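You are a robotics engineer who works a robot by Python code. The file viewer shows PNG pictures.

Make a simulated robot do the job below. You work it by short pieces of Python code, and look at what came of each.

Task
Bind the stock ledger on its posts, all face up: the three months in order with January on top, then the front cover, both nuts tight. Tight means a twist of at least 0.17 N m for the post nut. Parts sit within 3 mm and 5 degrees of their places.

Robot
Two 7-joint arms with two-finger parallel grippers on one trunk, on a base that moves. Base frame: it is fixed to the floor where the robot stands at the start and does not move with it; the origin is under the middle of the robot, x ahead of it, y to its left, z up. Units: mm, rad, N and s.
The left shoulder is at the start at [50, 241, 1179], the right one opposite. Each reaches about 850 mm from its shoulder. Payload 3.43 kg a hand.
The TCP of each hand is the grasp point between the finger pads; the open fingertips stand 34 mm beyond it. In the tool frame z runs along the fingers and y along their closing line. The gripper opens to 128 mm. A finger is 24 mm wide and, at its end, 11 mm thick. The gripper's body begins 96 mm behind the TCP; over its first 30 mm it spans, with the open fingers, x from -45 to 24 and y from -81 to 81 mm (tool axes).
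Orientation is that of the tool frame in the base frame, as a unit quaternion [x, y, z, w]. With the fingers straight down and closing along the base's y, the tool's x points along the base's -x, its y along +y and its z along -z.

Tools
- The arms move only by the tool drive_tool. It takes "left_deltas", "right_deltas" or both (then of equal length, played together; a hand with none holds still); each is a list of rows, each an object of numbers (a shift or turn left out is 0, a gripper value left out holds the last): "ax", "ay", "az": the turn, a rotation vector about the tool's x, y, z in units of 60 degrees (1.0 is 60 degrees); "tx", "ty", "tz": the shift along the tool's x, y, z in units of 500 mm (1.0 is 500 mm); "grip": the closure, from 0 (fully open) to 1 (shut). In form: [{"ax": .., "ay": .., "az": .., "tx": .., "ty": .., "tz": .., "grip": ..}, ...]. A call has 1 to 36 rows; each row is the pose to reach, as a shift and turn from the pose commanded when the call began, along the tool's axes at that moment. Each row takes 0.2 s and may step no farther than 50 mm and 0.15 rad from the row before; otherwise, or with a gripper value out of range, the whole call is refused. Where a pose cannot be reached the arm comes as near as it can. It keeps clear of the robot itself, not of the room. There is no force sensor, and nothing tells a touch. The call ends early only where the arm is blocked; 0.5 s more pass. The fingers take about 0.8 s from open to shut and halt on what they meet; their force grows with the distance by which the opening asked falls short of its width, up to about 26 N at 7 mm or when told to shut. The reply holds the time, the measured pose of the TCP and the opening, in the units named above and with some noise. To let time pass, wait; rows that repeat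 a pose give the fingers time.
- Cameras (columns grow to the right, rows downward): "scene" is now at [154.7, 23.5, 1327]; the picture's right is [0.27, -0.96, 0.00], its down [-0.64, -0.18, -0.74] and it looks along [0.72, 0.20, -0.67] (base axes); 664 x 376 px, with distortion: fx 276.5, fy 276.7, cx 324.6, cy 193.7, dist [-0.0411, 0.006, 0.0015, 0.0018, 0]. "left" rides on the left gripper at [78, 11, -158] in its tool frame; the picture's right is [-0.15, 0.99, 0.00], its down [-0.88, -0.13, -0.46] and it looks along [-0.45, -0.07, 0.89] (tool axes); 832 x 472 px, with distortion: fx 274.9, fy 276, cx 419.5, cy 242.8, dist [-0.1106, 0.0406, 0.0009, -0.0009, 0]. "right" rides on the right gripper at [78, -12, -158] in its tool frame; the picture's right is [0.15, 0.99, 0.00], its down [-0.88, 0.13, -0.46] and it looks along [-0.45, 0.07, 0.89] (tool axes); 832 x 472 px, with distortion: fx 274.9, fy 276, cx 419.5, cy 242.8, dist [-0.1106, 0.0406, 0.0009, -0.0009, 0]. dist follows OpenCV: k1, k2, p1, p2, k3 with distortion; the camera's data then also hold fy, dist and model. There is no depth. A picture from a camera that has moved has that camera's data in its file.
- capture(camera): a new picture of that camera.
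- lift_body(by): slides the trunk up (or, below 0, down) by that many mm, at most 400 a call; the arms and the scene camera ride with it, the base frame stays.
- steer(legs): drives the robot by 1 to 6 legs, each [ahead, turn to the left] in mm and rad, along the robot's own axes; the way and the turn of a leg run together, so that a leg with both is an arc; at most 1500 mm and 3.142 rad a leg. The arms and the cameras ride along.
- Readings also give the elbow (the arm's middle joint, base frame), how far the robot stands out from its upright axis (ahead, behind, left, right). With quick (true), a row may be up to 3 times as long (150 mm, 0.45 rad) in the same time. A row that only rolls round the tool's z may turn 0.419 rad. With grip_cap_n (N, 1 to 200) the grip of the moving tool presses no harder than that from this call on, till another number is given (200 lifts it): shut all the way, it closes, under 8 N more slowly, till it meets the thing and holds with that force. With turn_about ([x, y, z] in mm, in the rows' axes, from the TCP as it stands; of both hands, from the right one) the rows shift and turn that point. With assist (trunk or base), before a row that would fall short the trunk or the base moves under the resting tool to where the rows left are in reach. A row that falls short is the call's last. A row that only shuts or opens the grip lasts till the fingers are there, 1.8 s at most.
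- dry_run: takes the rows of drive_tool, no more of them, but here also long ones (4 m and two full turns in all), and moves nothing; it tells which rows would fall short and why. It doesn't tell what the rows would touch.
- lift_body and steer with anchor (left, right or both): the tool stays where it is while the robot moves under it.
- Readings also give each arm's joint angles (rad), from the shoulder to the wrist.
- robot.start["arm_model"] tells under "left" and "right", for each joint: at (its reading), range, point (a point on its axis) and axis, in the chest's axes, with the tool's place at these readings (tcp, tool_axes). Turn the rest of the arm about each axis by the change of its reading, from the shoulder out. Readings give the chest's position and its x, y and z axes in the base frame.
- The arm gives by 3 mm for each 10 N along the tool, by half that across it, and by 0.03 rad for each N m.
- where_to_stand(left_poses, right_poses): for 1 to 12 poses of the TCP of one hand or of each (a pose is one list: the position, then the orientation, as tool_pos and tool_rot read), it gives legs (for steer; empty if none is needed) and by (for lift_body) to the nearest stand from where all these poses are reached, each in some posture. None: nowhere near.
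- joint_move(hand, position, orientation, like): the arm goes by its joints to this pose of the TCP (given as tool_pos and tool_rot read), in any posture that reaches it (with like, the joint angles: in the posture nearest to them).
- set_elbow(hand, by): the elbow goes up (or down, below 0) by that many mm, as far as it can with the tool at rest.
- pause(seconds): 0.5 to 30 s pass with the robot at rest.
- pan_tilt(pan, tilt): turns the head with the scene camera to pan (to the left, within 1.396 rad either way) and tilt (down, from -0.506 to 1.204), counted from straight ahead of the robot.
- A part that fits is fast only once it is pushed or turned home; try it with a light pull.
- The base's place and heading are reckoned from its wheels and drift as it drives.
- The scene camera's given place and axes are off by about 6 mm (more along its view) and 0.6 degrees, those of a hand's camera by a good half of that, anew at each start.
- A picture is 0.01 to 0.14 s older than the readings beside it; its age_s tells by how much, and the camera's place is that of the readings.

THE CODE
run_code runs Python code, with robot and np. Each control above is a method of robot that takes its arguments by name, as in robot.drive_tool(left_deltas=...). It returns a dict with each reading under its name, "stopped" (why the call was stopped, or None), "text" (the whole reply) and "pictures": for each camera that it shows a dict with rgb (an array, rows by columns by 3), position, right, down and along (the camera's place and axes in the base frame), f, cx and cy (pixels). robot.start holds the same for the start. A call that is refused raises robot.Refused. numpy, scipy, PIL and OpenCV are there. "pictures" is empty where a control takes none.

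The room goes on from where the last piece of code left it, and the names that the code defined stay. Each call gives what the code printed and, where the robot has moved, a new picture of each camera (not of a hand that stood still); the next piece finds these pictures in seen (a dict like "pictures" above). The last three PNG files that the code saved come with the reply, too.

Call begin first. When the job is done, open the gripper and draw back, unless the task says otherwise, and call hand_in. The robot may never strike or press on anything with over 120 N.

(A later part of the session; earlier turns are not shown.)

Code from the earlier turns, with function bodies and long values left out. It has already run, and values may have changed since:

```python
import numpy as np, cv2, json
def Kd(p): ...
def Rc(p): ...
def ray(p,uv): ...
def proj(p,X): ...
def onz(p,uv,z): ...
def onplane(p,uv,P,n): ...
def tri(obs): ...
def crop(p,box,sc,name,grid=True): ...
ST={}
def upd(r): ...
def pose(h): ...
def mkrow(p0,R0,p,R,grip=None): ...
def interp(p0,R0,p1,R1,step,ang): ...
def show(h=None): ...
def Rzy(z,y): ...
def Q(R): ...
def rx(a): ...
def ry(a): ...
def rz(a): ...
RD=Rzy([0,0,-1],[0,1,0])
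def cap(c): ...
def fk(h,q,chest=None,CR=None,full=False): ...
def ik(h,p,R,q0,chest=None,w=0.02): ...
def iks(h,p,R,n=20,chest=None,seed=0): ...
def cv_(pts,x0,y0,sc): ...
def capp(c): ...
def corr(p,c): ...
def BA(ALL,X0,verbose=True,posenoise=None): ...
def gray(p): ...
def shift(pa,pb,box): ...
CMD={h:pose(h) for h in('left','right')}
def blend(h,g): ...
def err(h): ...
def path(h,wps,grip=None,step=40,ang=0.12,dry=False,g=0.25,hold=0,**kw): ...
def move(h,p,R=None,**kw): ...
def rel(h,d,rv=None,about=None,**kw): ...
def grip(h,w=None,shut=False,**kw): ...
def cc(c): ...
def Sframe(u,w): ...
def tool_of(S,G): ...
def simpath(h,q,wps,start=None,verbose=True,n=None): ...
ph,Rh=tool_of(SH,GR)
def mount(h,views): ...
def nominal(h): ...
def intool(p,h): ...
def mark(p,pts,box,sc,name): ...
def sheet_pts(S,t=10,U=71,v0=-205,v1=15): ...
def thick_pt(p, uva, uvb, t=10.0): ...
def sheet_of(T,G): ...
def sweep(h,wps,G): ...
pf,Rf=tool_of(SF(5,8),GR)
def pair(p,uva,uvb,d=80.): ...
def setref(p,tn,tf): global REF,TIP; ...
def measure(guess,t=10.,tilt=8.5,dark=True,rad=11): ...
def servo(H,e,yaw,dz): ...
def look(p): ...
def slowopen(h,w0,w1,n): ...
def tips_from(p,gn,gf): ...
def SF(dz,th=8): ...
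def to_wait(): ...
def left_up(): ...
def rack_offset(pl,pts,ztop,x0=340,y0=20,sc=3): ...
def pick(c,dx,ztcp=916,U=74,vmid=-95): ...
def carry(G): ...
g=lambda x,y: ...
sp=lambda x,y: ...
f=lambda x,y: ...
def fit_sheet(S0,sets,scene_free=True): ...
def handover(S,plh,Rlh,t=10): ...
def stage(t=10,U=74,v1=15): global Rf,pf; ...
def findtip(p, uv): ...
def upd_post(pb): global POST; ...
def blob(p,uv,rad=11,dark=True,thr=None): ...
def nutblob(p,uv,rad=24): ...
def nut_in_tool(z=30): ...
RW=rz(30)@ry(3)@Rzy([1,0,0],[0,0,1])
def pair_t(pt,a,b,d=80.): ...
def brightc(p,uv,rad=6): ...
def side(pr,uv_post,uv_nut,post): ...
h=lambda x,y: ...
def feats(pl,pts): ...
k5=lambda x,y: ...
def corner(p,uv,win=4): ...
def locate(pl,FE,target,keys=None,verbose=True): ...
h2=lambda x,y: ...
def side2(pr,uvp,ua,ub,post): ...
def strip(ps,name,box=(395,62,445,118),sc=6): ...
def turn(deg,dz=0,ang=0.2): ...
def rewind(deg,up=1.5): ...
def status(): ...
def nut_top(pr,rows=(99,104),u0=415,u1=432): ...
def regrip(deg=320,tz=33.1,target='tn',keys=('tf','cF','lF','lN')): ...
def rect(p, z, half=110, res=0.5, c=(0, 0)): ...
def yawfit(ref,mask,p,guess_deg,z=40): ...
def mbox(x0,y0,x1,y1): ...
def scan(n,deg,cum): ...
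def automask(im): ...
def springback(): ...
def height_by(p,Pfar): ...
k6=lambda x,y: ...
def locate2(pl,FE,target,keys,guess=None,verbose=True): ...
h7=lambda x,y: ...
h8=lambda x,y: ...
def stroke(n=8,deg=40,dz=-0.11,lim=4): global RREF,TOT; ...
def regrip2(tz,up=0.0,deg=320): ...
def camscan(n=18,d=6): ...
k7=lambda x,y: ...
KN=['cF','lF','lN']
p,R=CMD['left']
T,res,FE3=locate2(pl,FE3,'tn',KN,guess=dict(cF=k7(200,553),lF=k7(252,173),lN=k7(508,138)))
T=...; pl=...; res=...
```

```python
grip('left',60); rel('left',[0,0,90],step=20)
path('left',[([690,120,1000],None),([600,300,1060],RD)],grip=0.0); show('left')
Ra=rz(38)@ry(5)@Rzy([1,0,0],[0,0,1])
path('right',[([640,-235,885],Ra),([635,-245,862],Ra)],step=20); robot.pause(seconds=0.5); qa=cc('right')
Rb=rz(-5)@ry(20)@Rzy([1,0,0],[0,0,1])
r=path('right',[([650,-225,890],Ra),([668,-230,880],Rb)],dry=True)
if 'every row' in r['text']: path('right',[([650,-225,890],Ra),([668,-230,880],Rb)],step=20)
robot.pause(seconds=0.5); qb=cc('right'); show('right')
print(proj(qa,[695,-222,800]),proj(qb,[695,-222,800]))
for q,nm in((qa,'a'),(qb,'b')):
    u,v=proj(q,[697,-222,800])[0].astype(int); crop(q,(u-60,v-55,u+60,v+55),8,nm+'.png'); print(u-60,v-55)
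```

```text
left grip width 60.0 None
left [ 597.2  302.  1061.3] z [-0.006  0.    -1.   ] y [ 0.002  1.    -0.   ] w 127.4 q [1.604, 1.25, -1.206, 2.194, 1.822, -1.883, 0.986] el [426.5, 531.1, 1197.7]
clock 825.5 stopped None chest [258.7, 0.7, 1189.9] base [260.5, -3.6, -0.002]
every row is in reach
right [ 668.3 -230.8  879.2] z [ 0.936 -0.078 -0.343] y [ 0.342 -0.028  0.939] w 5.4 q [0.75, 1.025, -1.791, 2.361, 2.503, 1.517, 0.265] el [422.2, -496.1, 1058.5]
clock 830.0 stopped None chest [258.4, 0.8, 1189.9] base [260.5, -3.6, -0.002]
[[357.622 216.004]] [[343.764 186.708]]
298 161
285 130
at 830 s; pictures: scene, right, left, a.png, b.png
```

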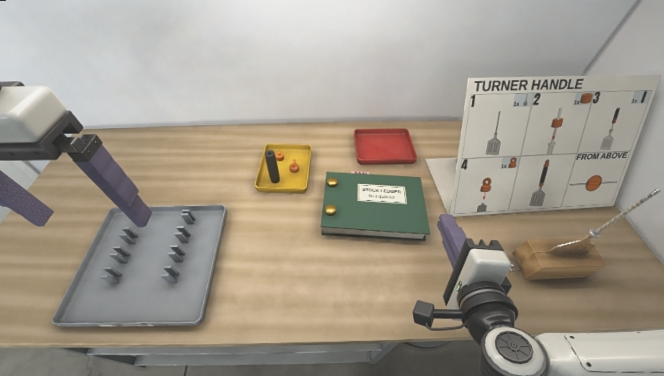

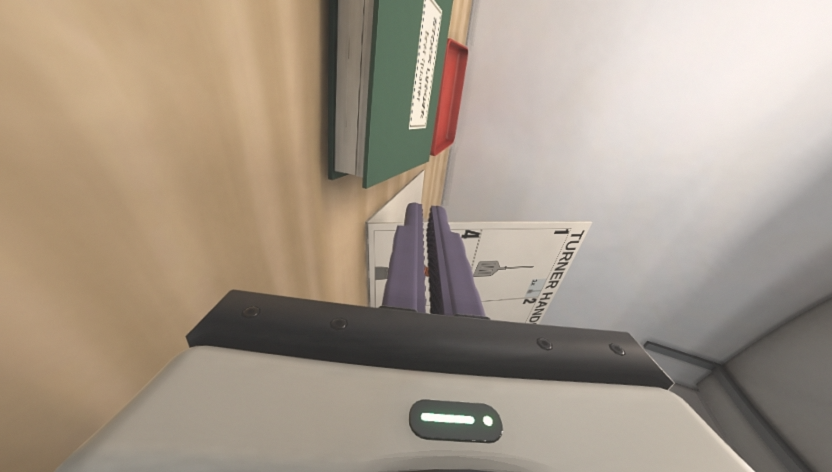

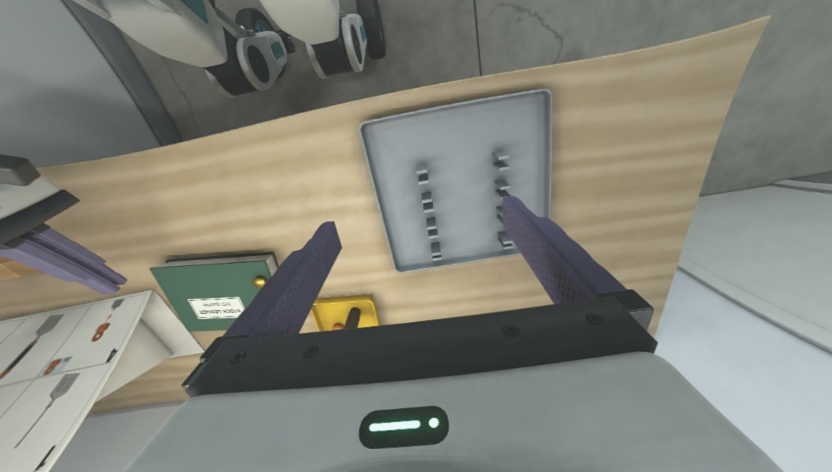

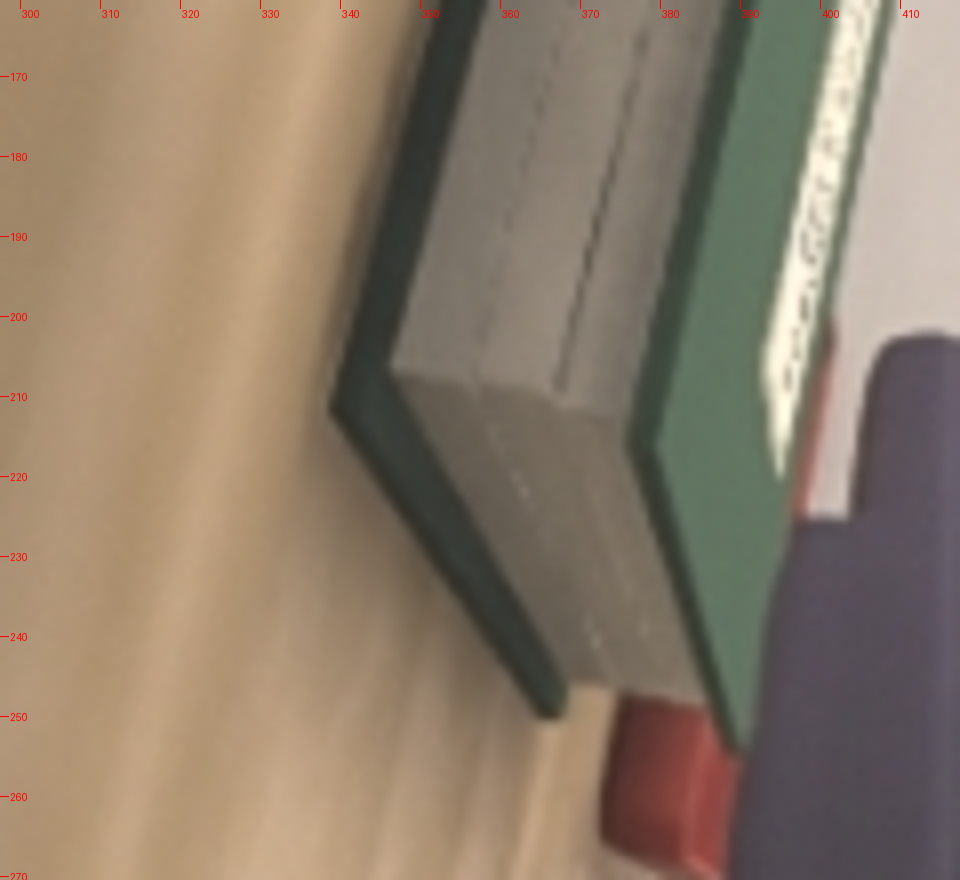

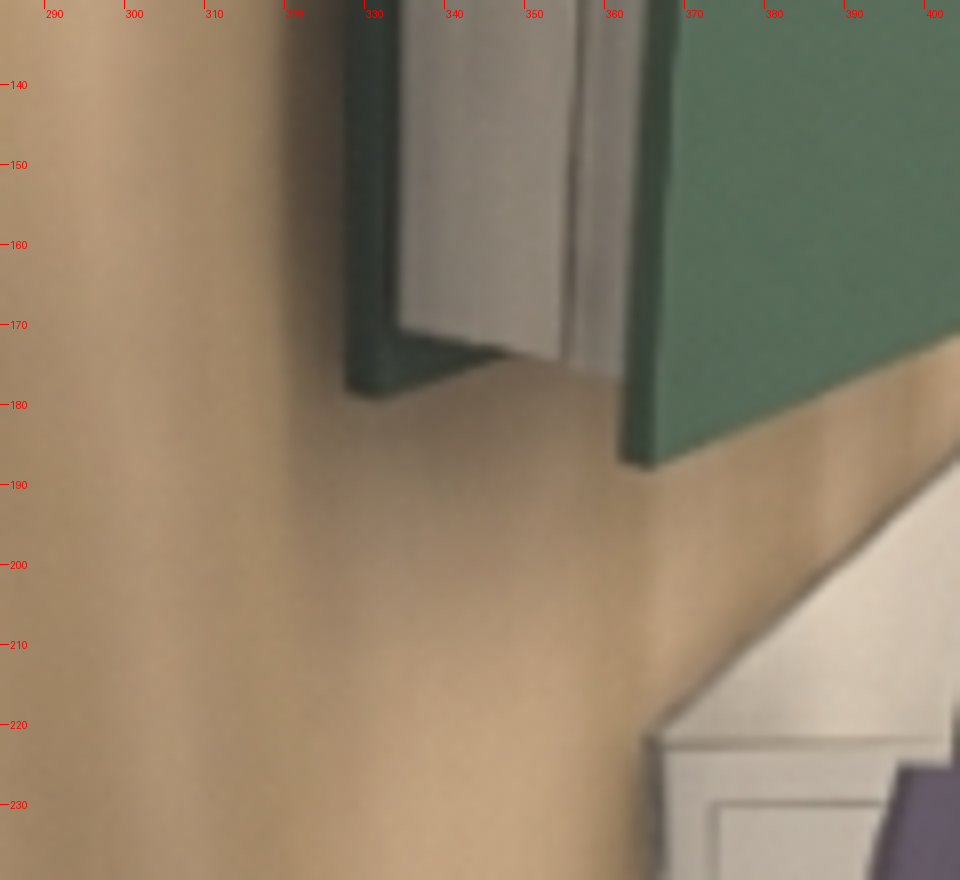

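```python
A=cv_(dict(back=(329,407),mar=(390,369),feb=(553,394),jan=(575,408),front=(655,451)),298,161,8)
B=cv_(dict(back=(346,390),mar=(398,328),feb=(561,360),jan=(577,370),front=(653,470)),285,130,8)
Xc={k:tri([(qa,A[k]),(qb,B[k])]) for k in A}
Rl_=rz(-4).T
for k in Xc: print(k,Xc[k][0],Xc[k][1],'from back corner (ledger axes)',Rl_@(Xc[k][0]-Xc['back'][0]))
p,R=CMD['right']
wr=[(p+[-20,20,80],R),([610,-170,1040],rz(20)@ry(30)@Rzy([1,0,0],[0,0,1]))]
r=path('right',wr,dry=True)
if 'every row' in r['text']: path('right',wr,step=25); grip('right',128)
show(); upd(robot.pan_tilt(pan=0.0,tilt=0.85)); ps=cc('scene'); crop(ps,(240,130,470,280),5,'a.png',grid=False)
```

```text
back [ 699.092 -219.823  781.432] [0.4, 0.4] from back corner (ledger axes) [0. 0. 0.]
mar [ 702.141 -213.313  786.129] [0.2, 0.2] from back corner (ledger axes) [2.587 6.707 4.697]
feb [ 702.546 -212.958  805.078] [0.2, 0.2] from back corner (ledger axes) [ 2.967  7.089 23.646]
jan [ 702.625 -213.829  807.402] [0.4, 0.4] from back corner (ledger axes) [ 3.107  6.226 25.97 ]
front [ 696.378 -219.29   819.045] [0.3, 0.3] from back corner (ledger axes) [-2.745  0.343 37.613]
right hand would fall short: row 2, 3, 4, 5, 6, 7 (row 2: joint 4 at its end (1 is at the shoulder); short by 8.0 mm and 0.0 rad; the last pose is in reach with the trunk moved by -250.0 mm; with assist the robot looks for a place from which the rows are in reach)
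left [ 597.4  301.6 1061. ] z [-0.006  0.002 -1.   ] y [0.    1.    0.002] w 127.4 q [1.604, 1.244, -1.21, 2.19, 1.82, -1.887, 0.991] el [427.8, 529.5, 1199.4]
right [ 668.3 -230.8  879.2] z [ 0.936 -0.078 -0.343] y [ 0.342 -0.028  0.939] w 5.4 q [0.75, 1.025, -1.791, 2.361, 2.503, 1.517, 0.265] el [422.2, -496.1, 1058.5]
clock 830.0 stopped None chest [258.4, 0.8, 1189.9] base [260.5, -3.6, -0.002]
at 832 s; pictures: scene, a.png
```

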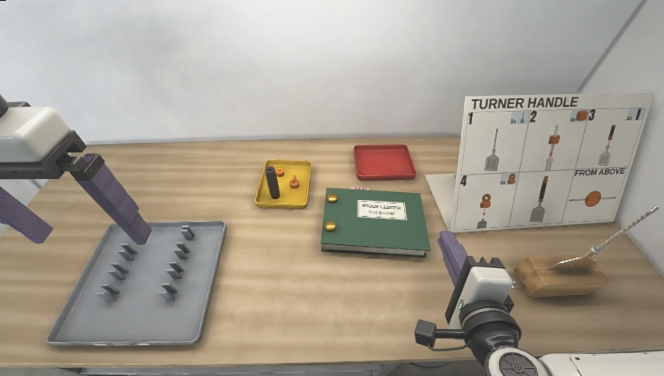

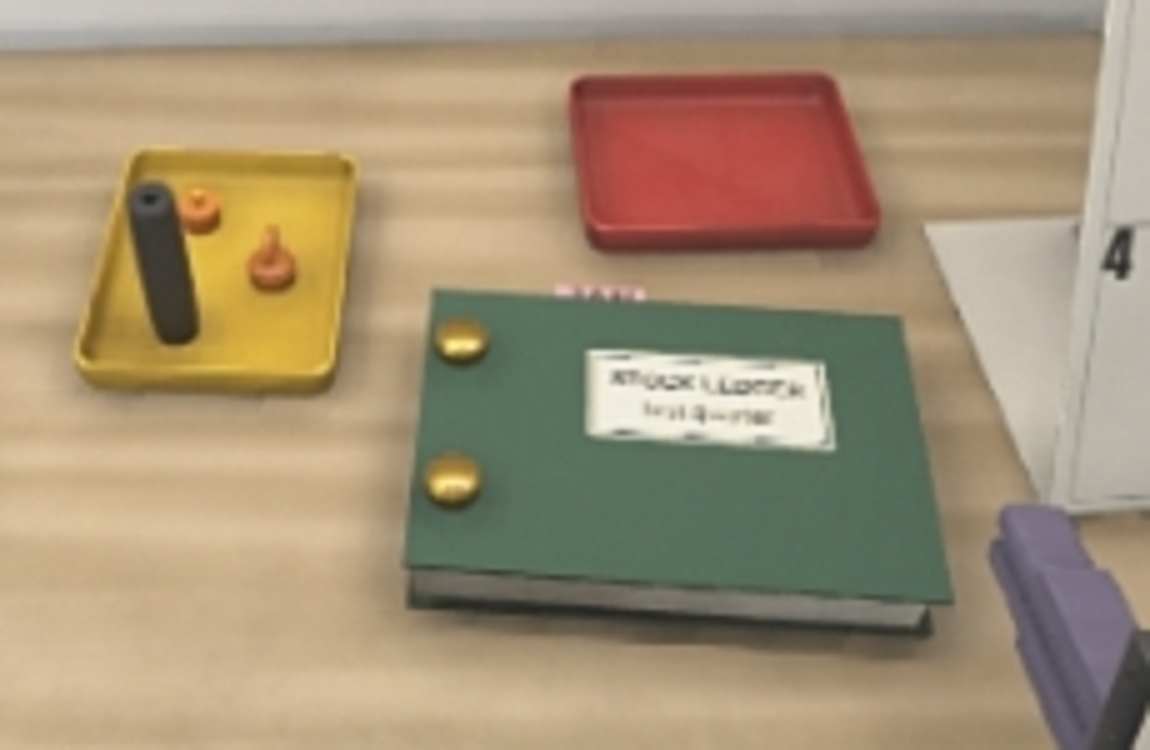

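```python
import inspect
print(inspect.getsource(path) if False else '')
print(CMD['right'])
print('pf',pf,'ph',ph)
print(Rf); print(Rh); print(RW)
p0,R0=CMD['right']
for name,wps in [('A',[(p0+np.array([0,0,40.]),R0)]),
                 ('B',[(np.array([690,-200,930.]),R0)]),
                 ('C',[(p0+np.array([10,20,40.]),R0),(np.array([700,-170,960.]),RW)]),
                 ('D',[(p0+np.array([10,20,40.]),R0),(pf+np.array([-20,60,130.]),Rf),(ph,Rh),(ph-75*Rh[:,2],Rh)])]:
    try:
        r=path('right',wps,dry=True)
        print(name, r if not isinstance(r,dict) else r.get('text'))
    except Exception as e:
        print(name,'EXC',e)
```

```text
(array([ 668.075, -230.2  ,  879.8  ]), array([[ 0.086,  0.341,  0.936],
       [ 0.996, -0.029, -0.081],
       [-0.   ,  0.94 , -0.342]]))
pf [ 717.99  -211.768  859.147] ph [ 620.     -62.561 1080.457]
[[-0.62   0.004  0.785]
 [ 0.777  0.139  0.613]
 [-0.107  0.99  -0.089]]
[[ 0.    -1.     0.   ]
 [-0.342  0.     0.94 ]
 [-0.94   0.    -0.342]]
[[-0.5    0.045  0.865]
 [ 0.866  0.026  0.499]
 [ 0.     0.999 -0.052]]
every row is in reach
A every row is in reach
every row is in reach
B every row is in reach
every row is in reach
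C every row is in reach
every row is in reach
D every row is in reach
at 832 s; pictures: scene
```

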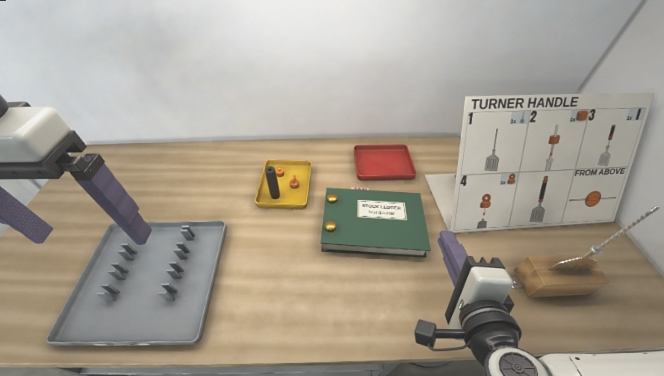

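```python
p0,R0=CMD['right']
r=path('right',[(p0+np.array([10,20,40.]),R0),(pf+np.array([-20,60,130.]),Rf)])
show()
```

```text
left [ 597.5  301.7 1060.9] z [-0.006  0.002 -1.   ] y [0.    1.    0.002] w 127.4 q [1.62, 1.25, -1.234, 2.194, 1.819, -1.874, 0.99] el [428.2, 532.1, 1203.6]
right [ 698.5 -150.5  986.7] z [ 0.783  0.614 -0.095] y [0.007 0.144 0.99 ] w 5.4 q [0.991, 1.316, -1.728, 2.32, 1.998, 0.552, 0.518] el [386.8, -537.1, 1134.2]
clock 833.7 stopped None chest [259.4, -0.8, 1191.8] base [260.5, -3.6, -0.002]
at 834 s; pictures: scene, right
```

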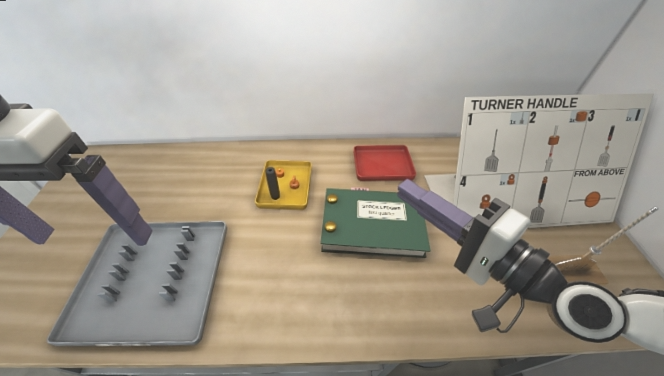

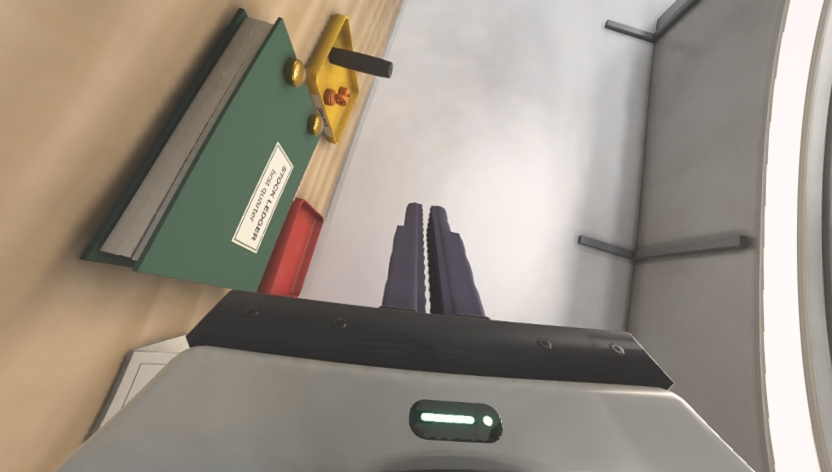

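```python
r=path('right',[(ph,Rh),(ph-75*Rh[:,2],Rh)])
grip('right',128)
show()
upd(robot.pause(seconds=2))
pic=robot.capture(camera='scene')['pictures']['scene']
from PIL import Image
im=Image.fromarray(np.asarray(pic['rgb']).astype('uint8')).crop((240,130,460,280)).resize((1100,750),Image.LANCZOS); im.save('final.png')
```

```text
right grip width 127.6 None
left [ 597.5  301.6 1060.9] z [-0.006  0.002 -1.   ] y [0.    1.    0.002] w 127.4 q [1.618, 1.244, -1.22, 2.189, 1.826, -1.885, 0.991] el [427.5, 527.3, 1199.1]
right [ 620.9 -135.5 1104.3] z [ 0.     0.94  -0.341] y [-1.  0.  0.] w 127.6 q [2.089, 1.356, -2.152, 2.121, -0.309, 0.848, 1.726] el [385.7, -541.0, 1222.3]
clock 839.2 stopped None chest [257.9, 0.5, 1188.4] base [260.5, -3.6, -0.002]
at 841 s; pictures: scene, right, final.png
```

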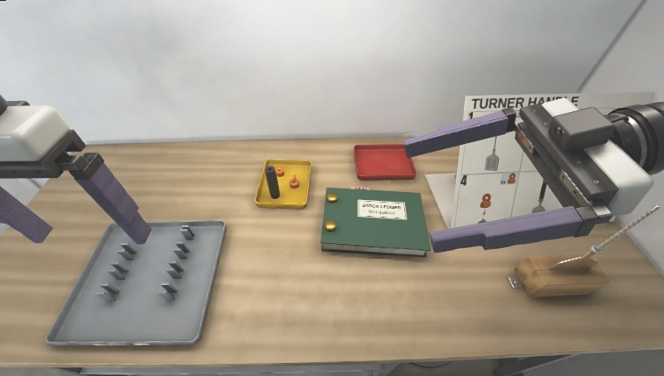

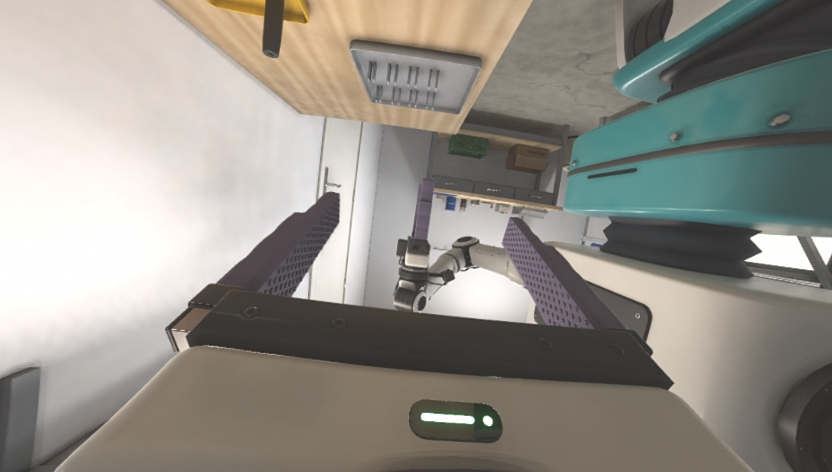

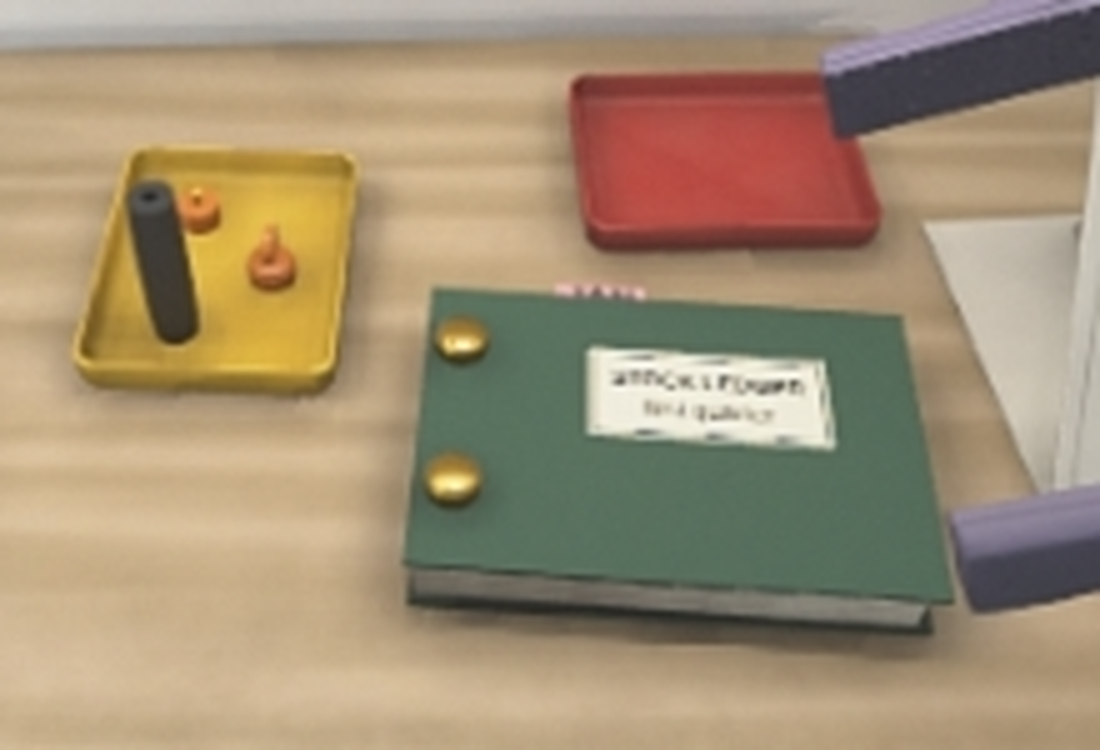

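Request:
hand_in()

```text
Handed in.
```

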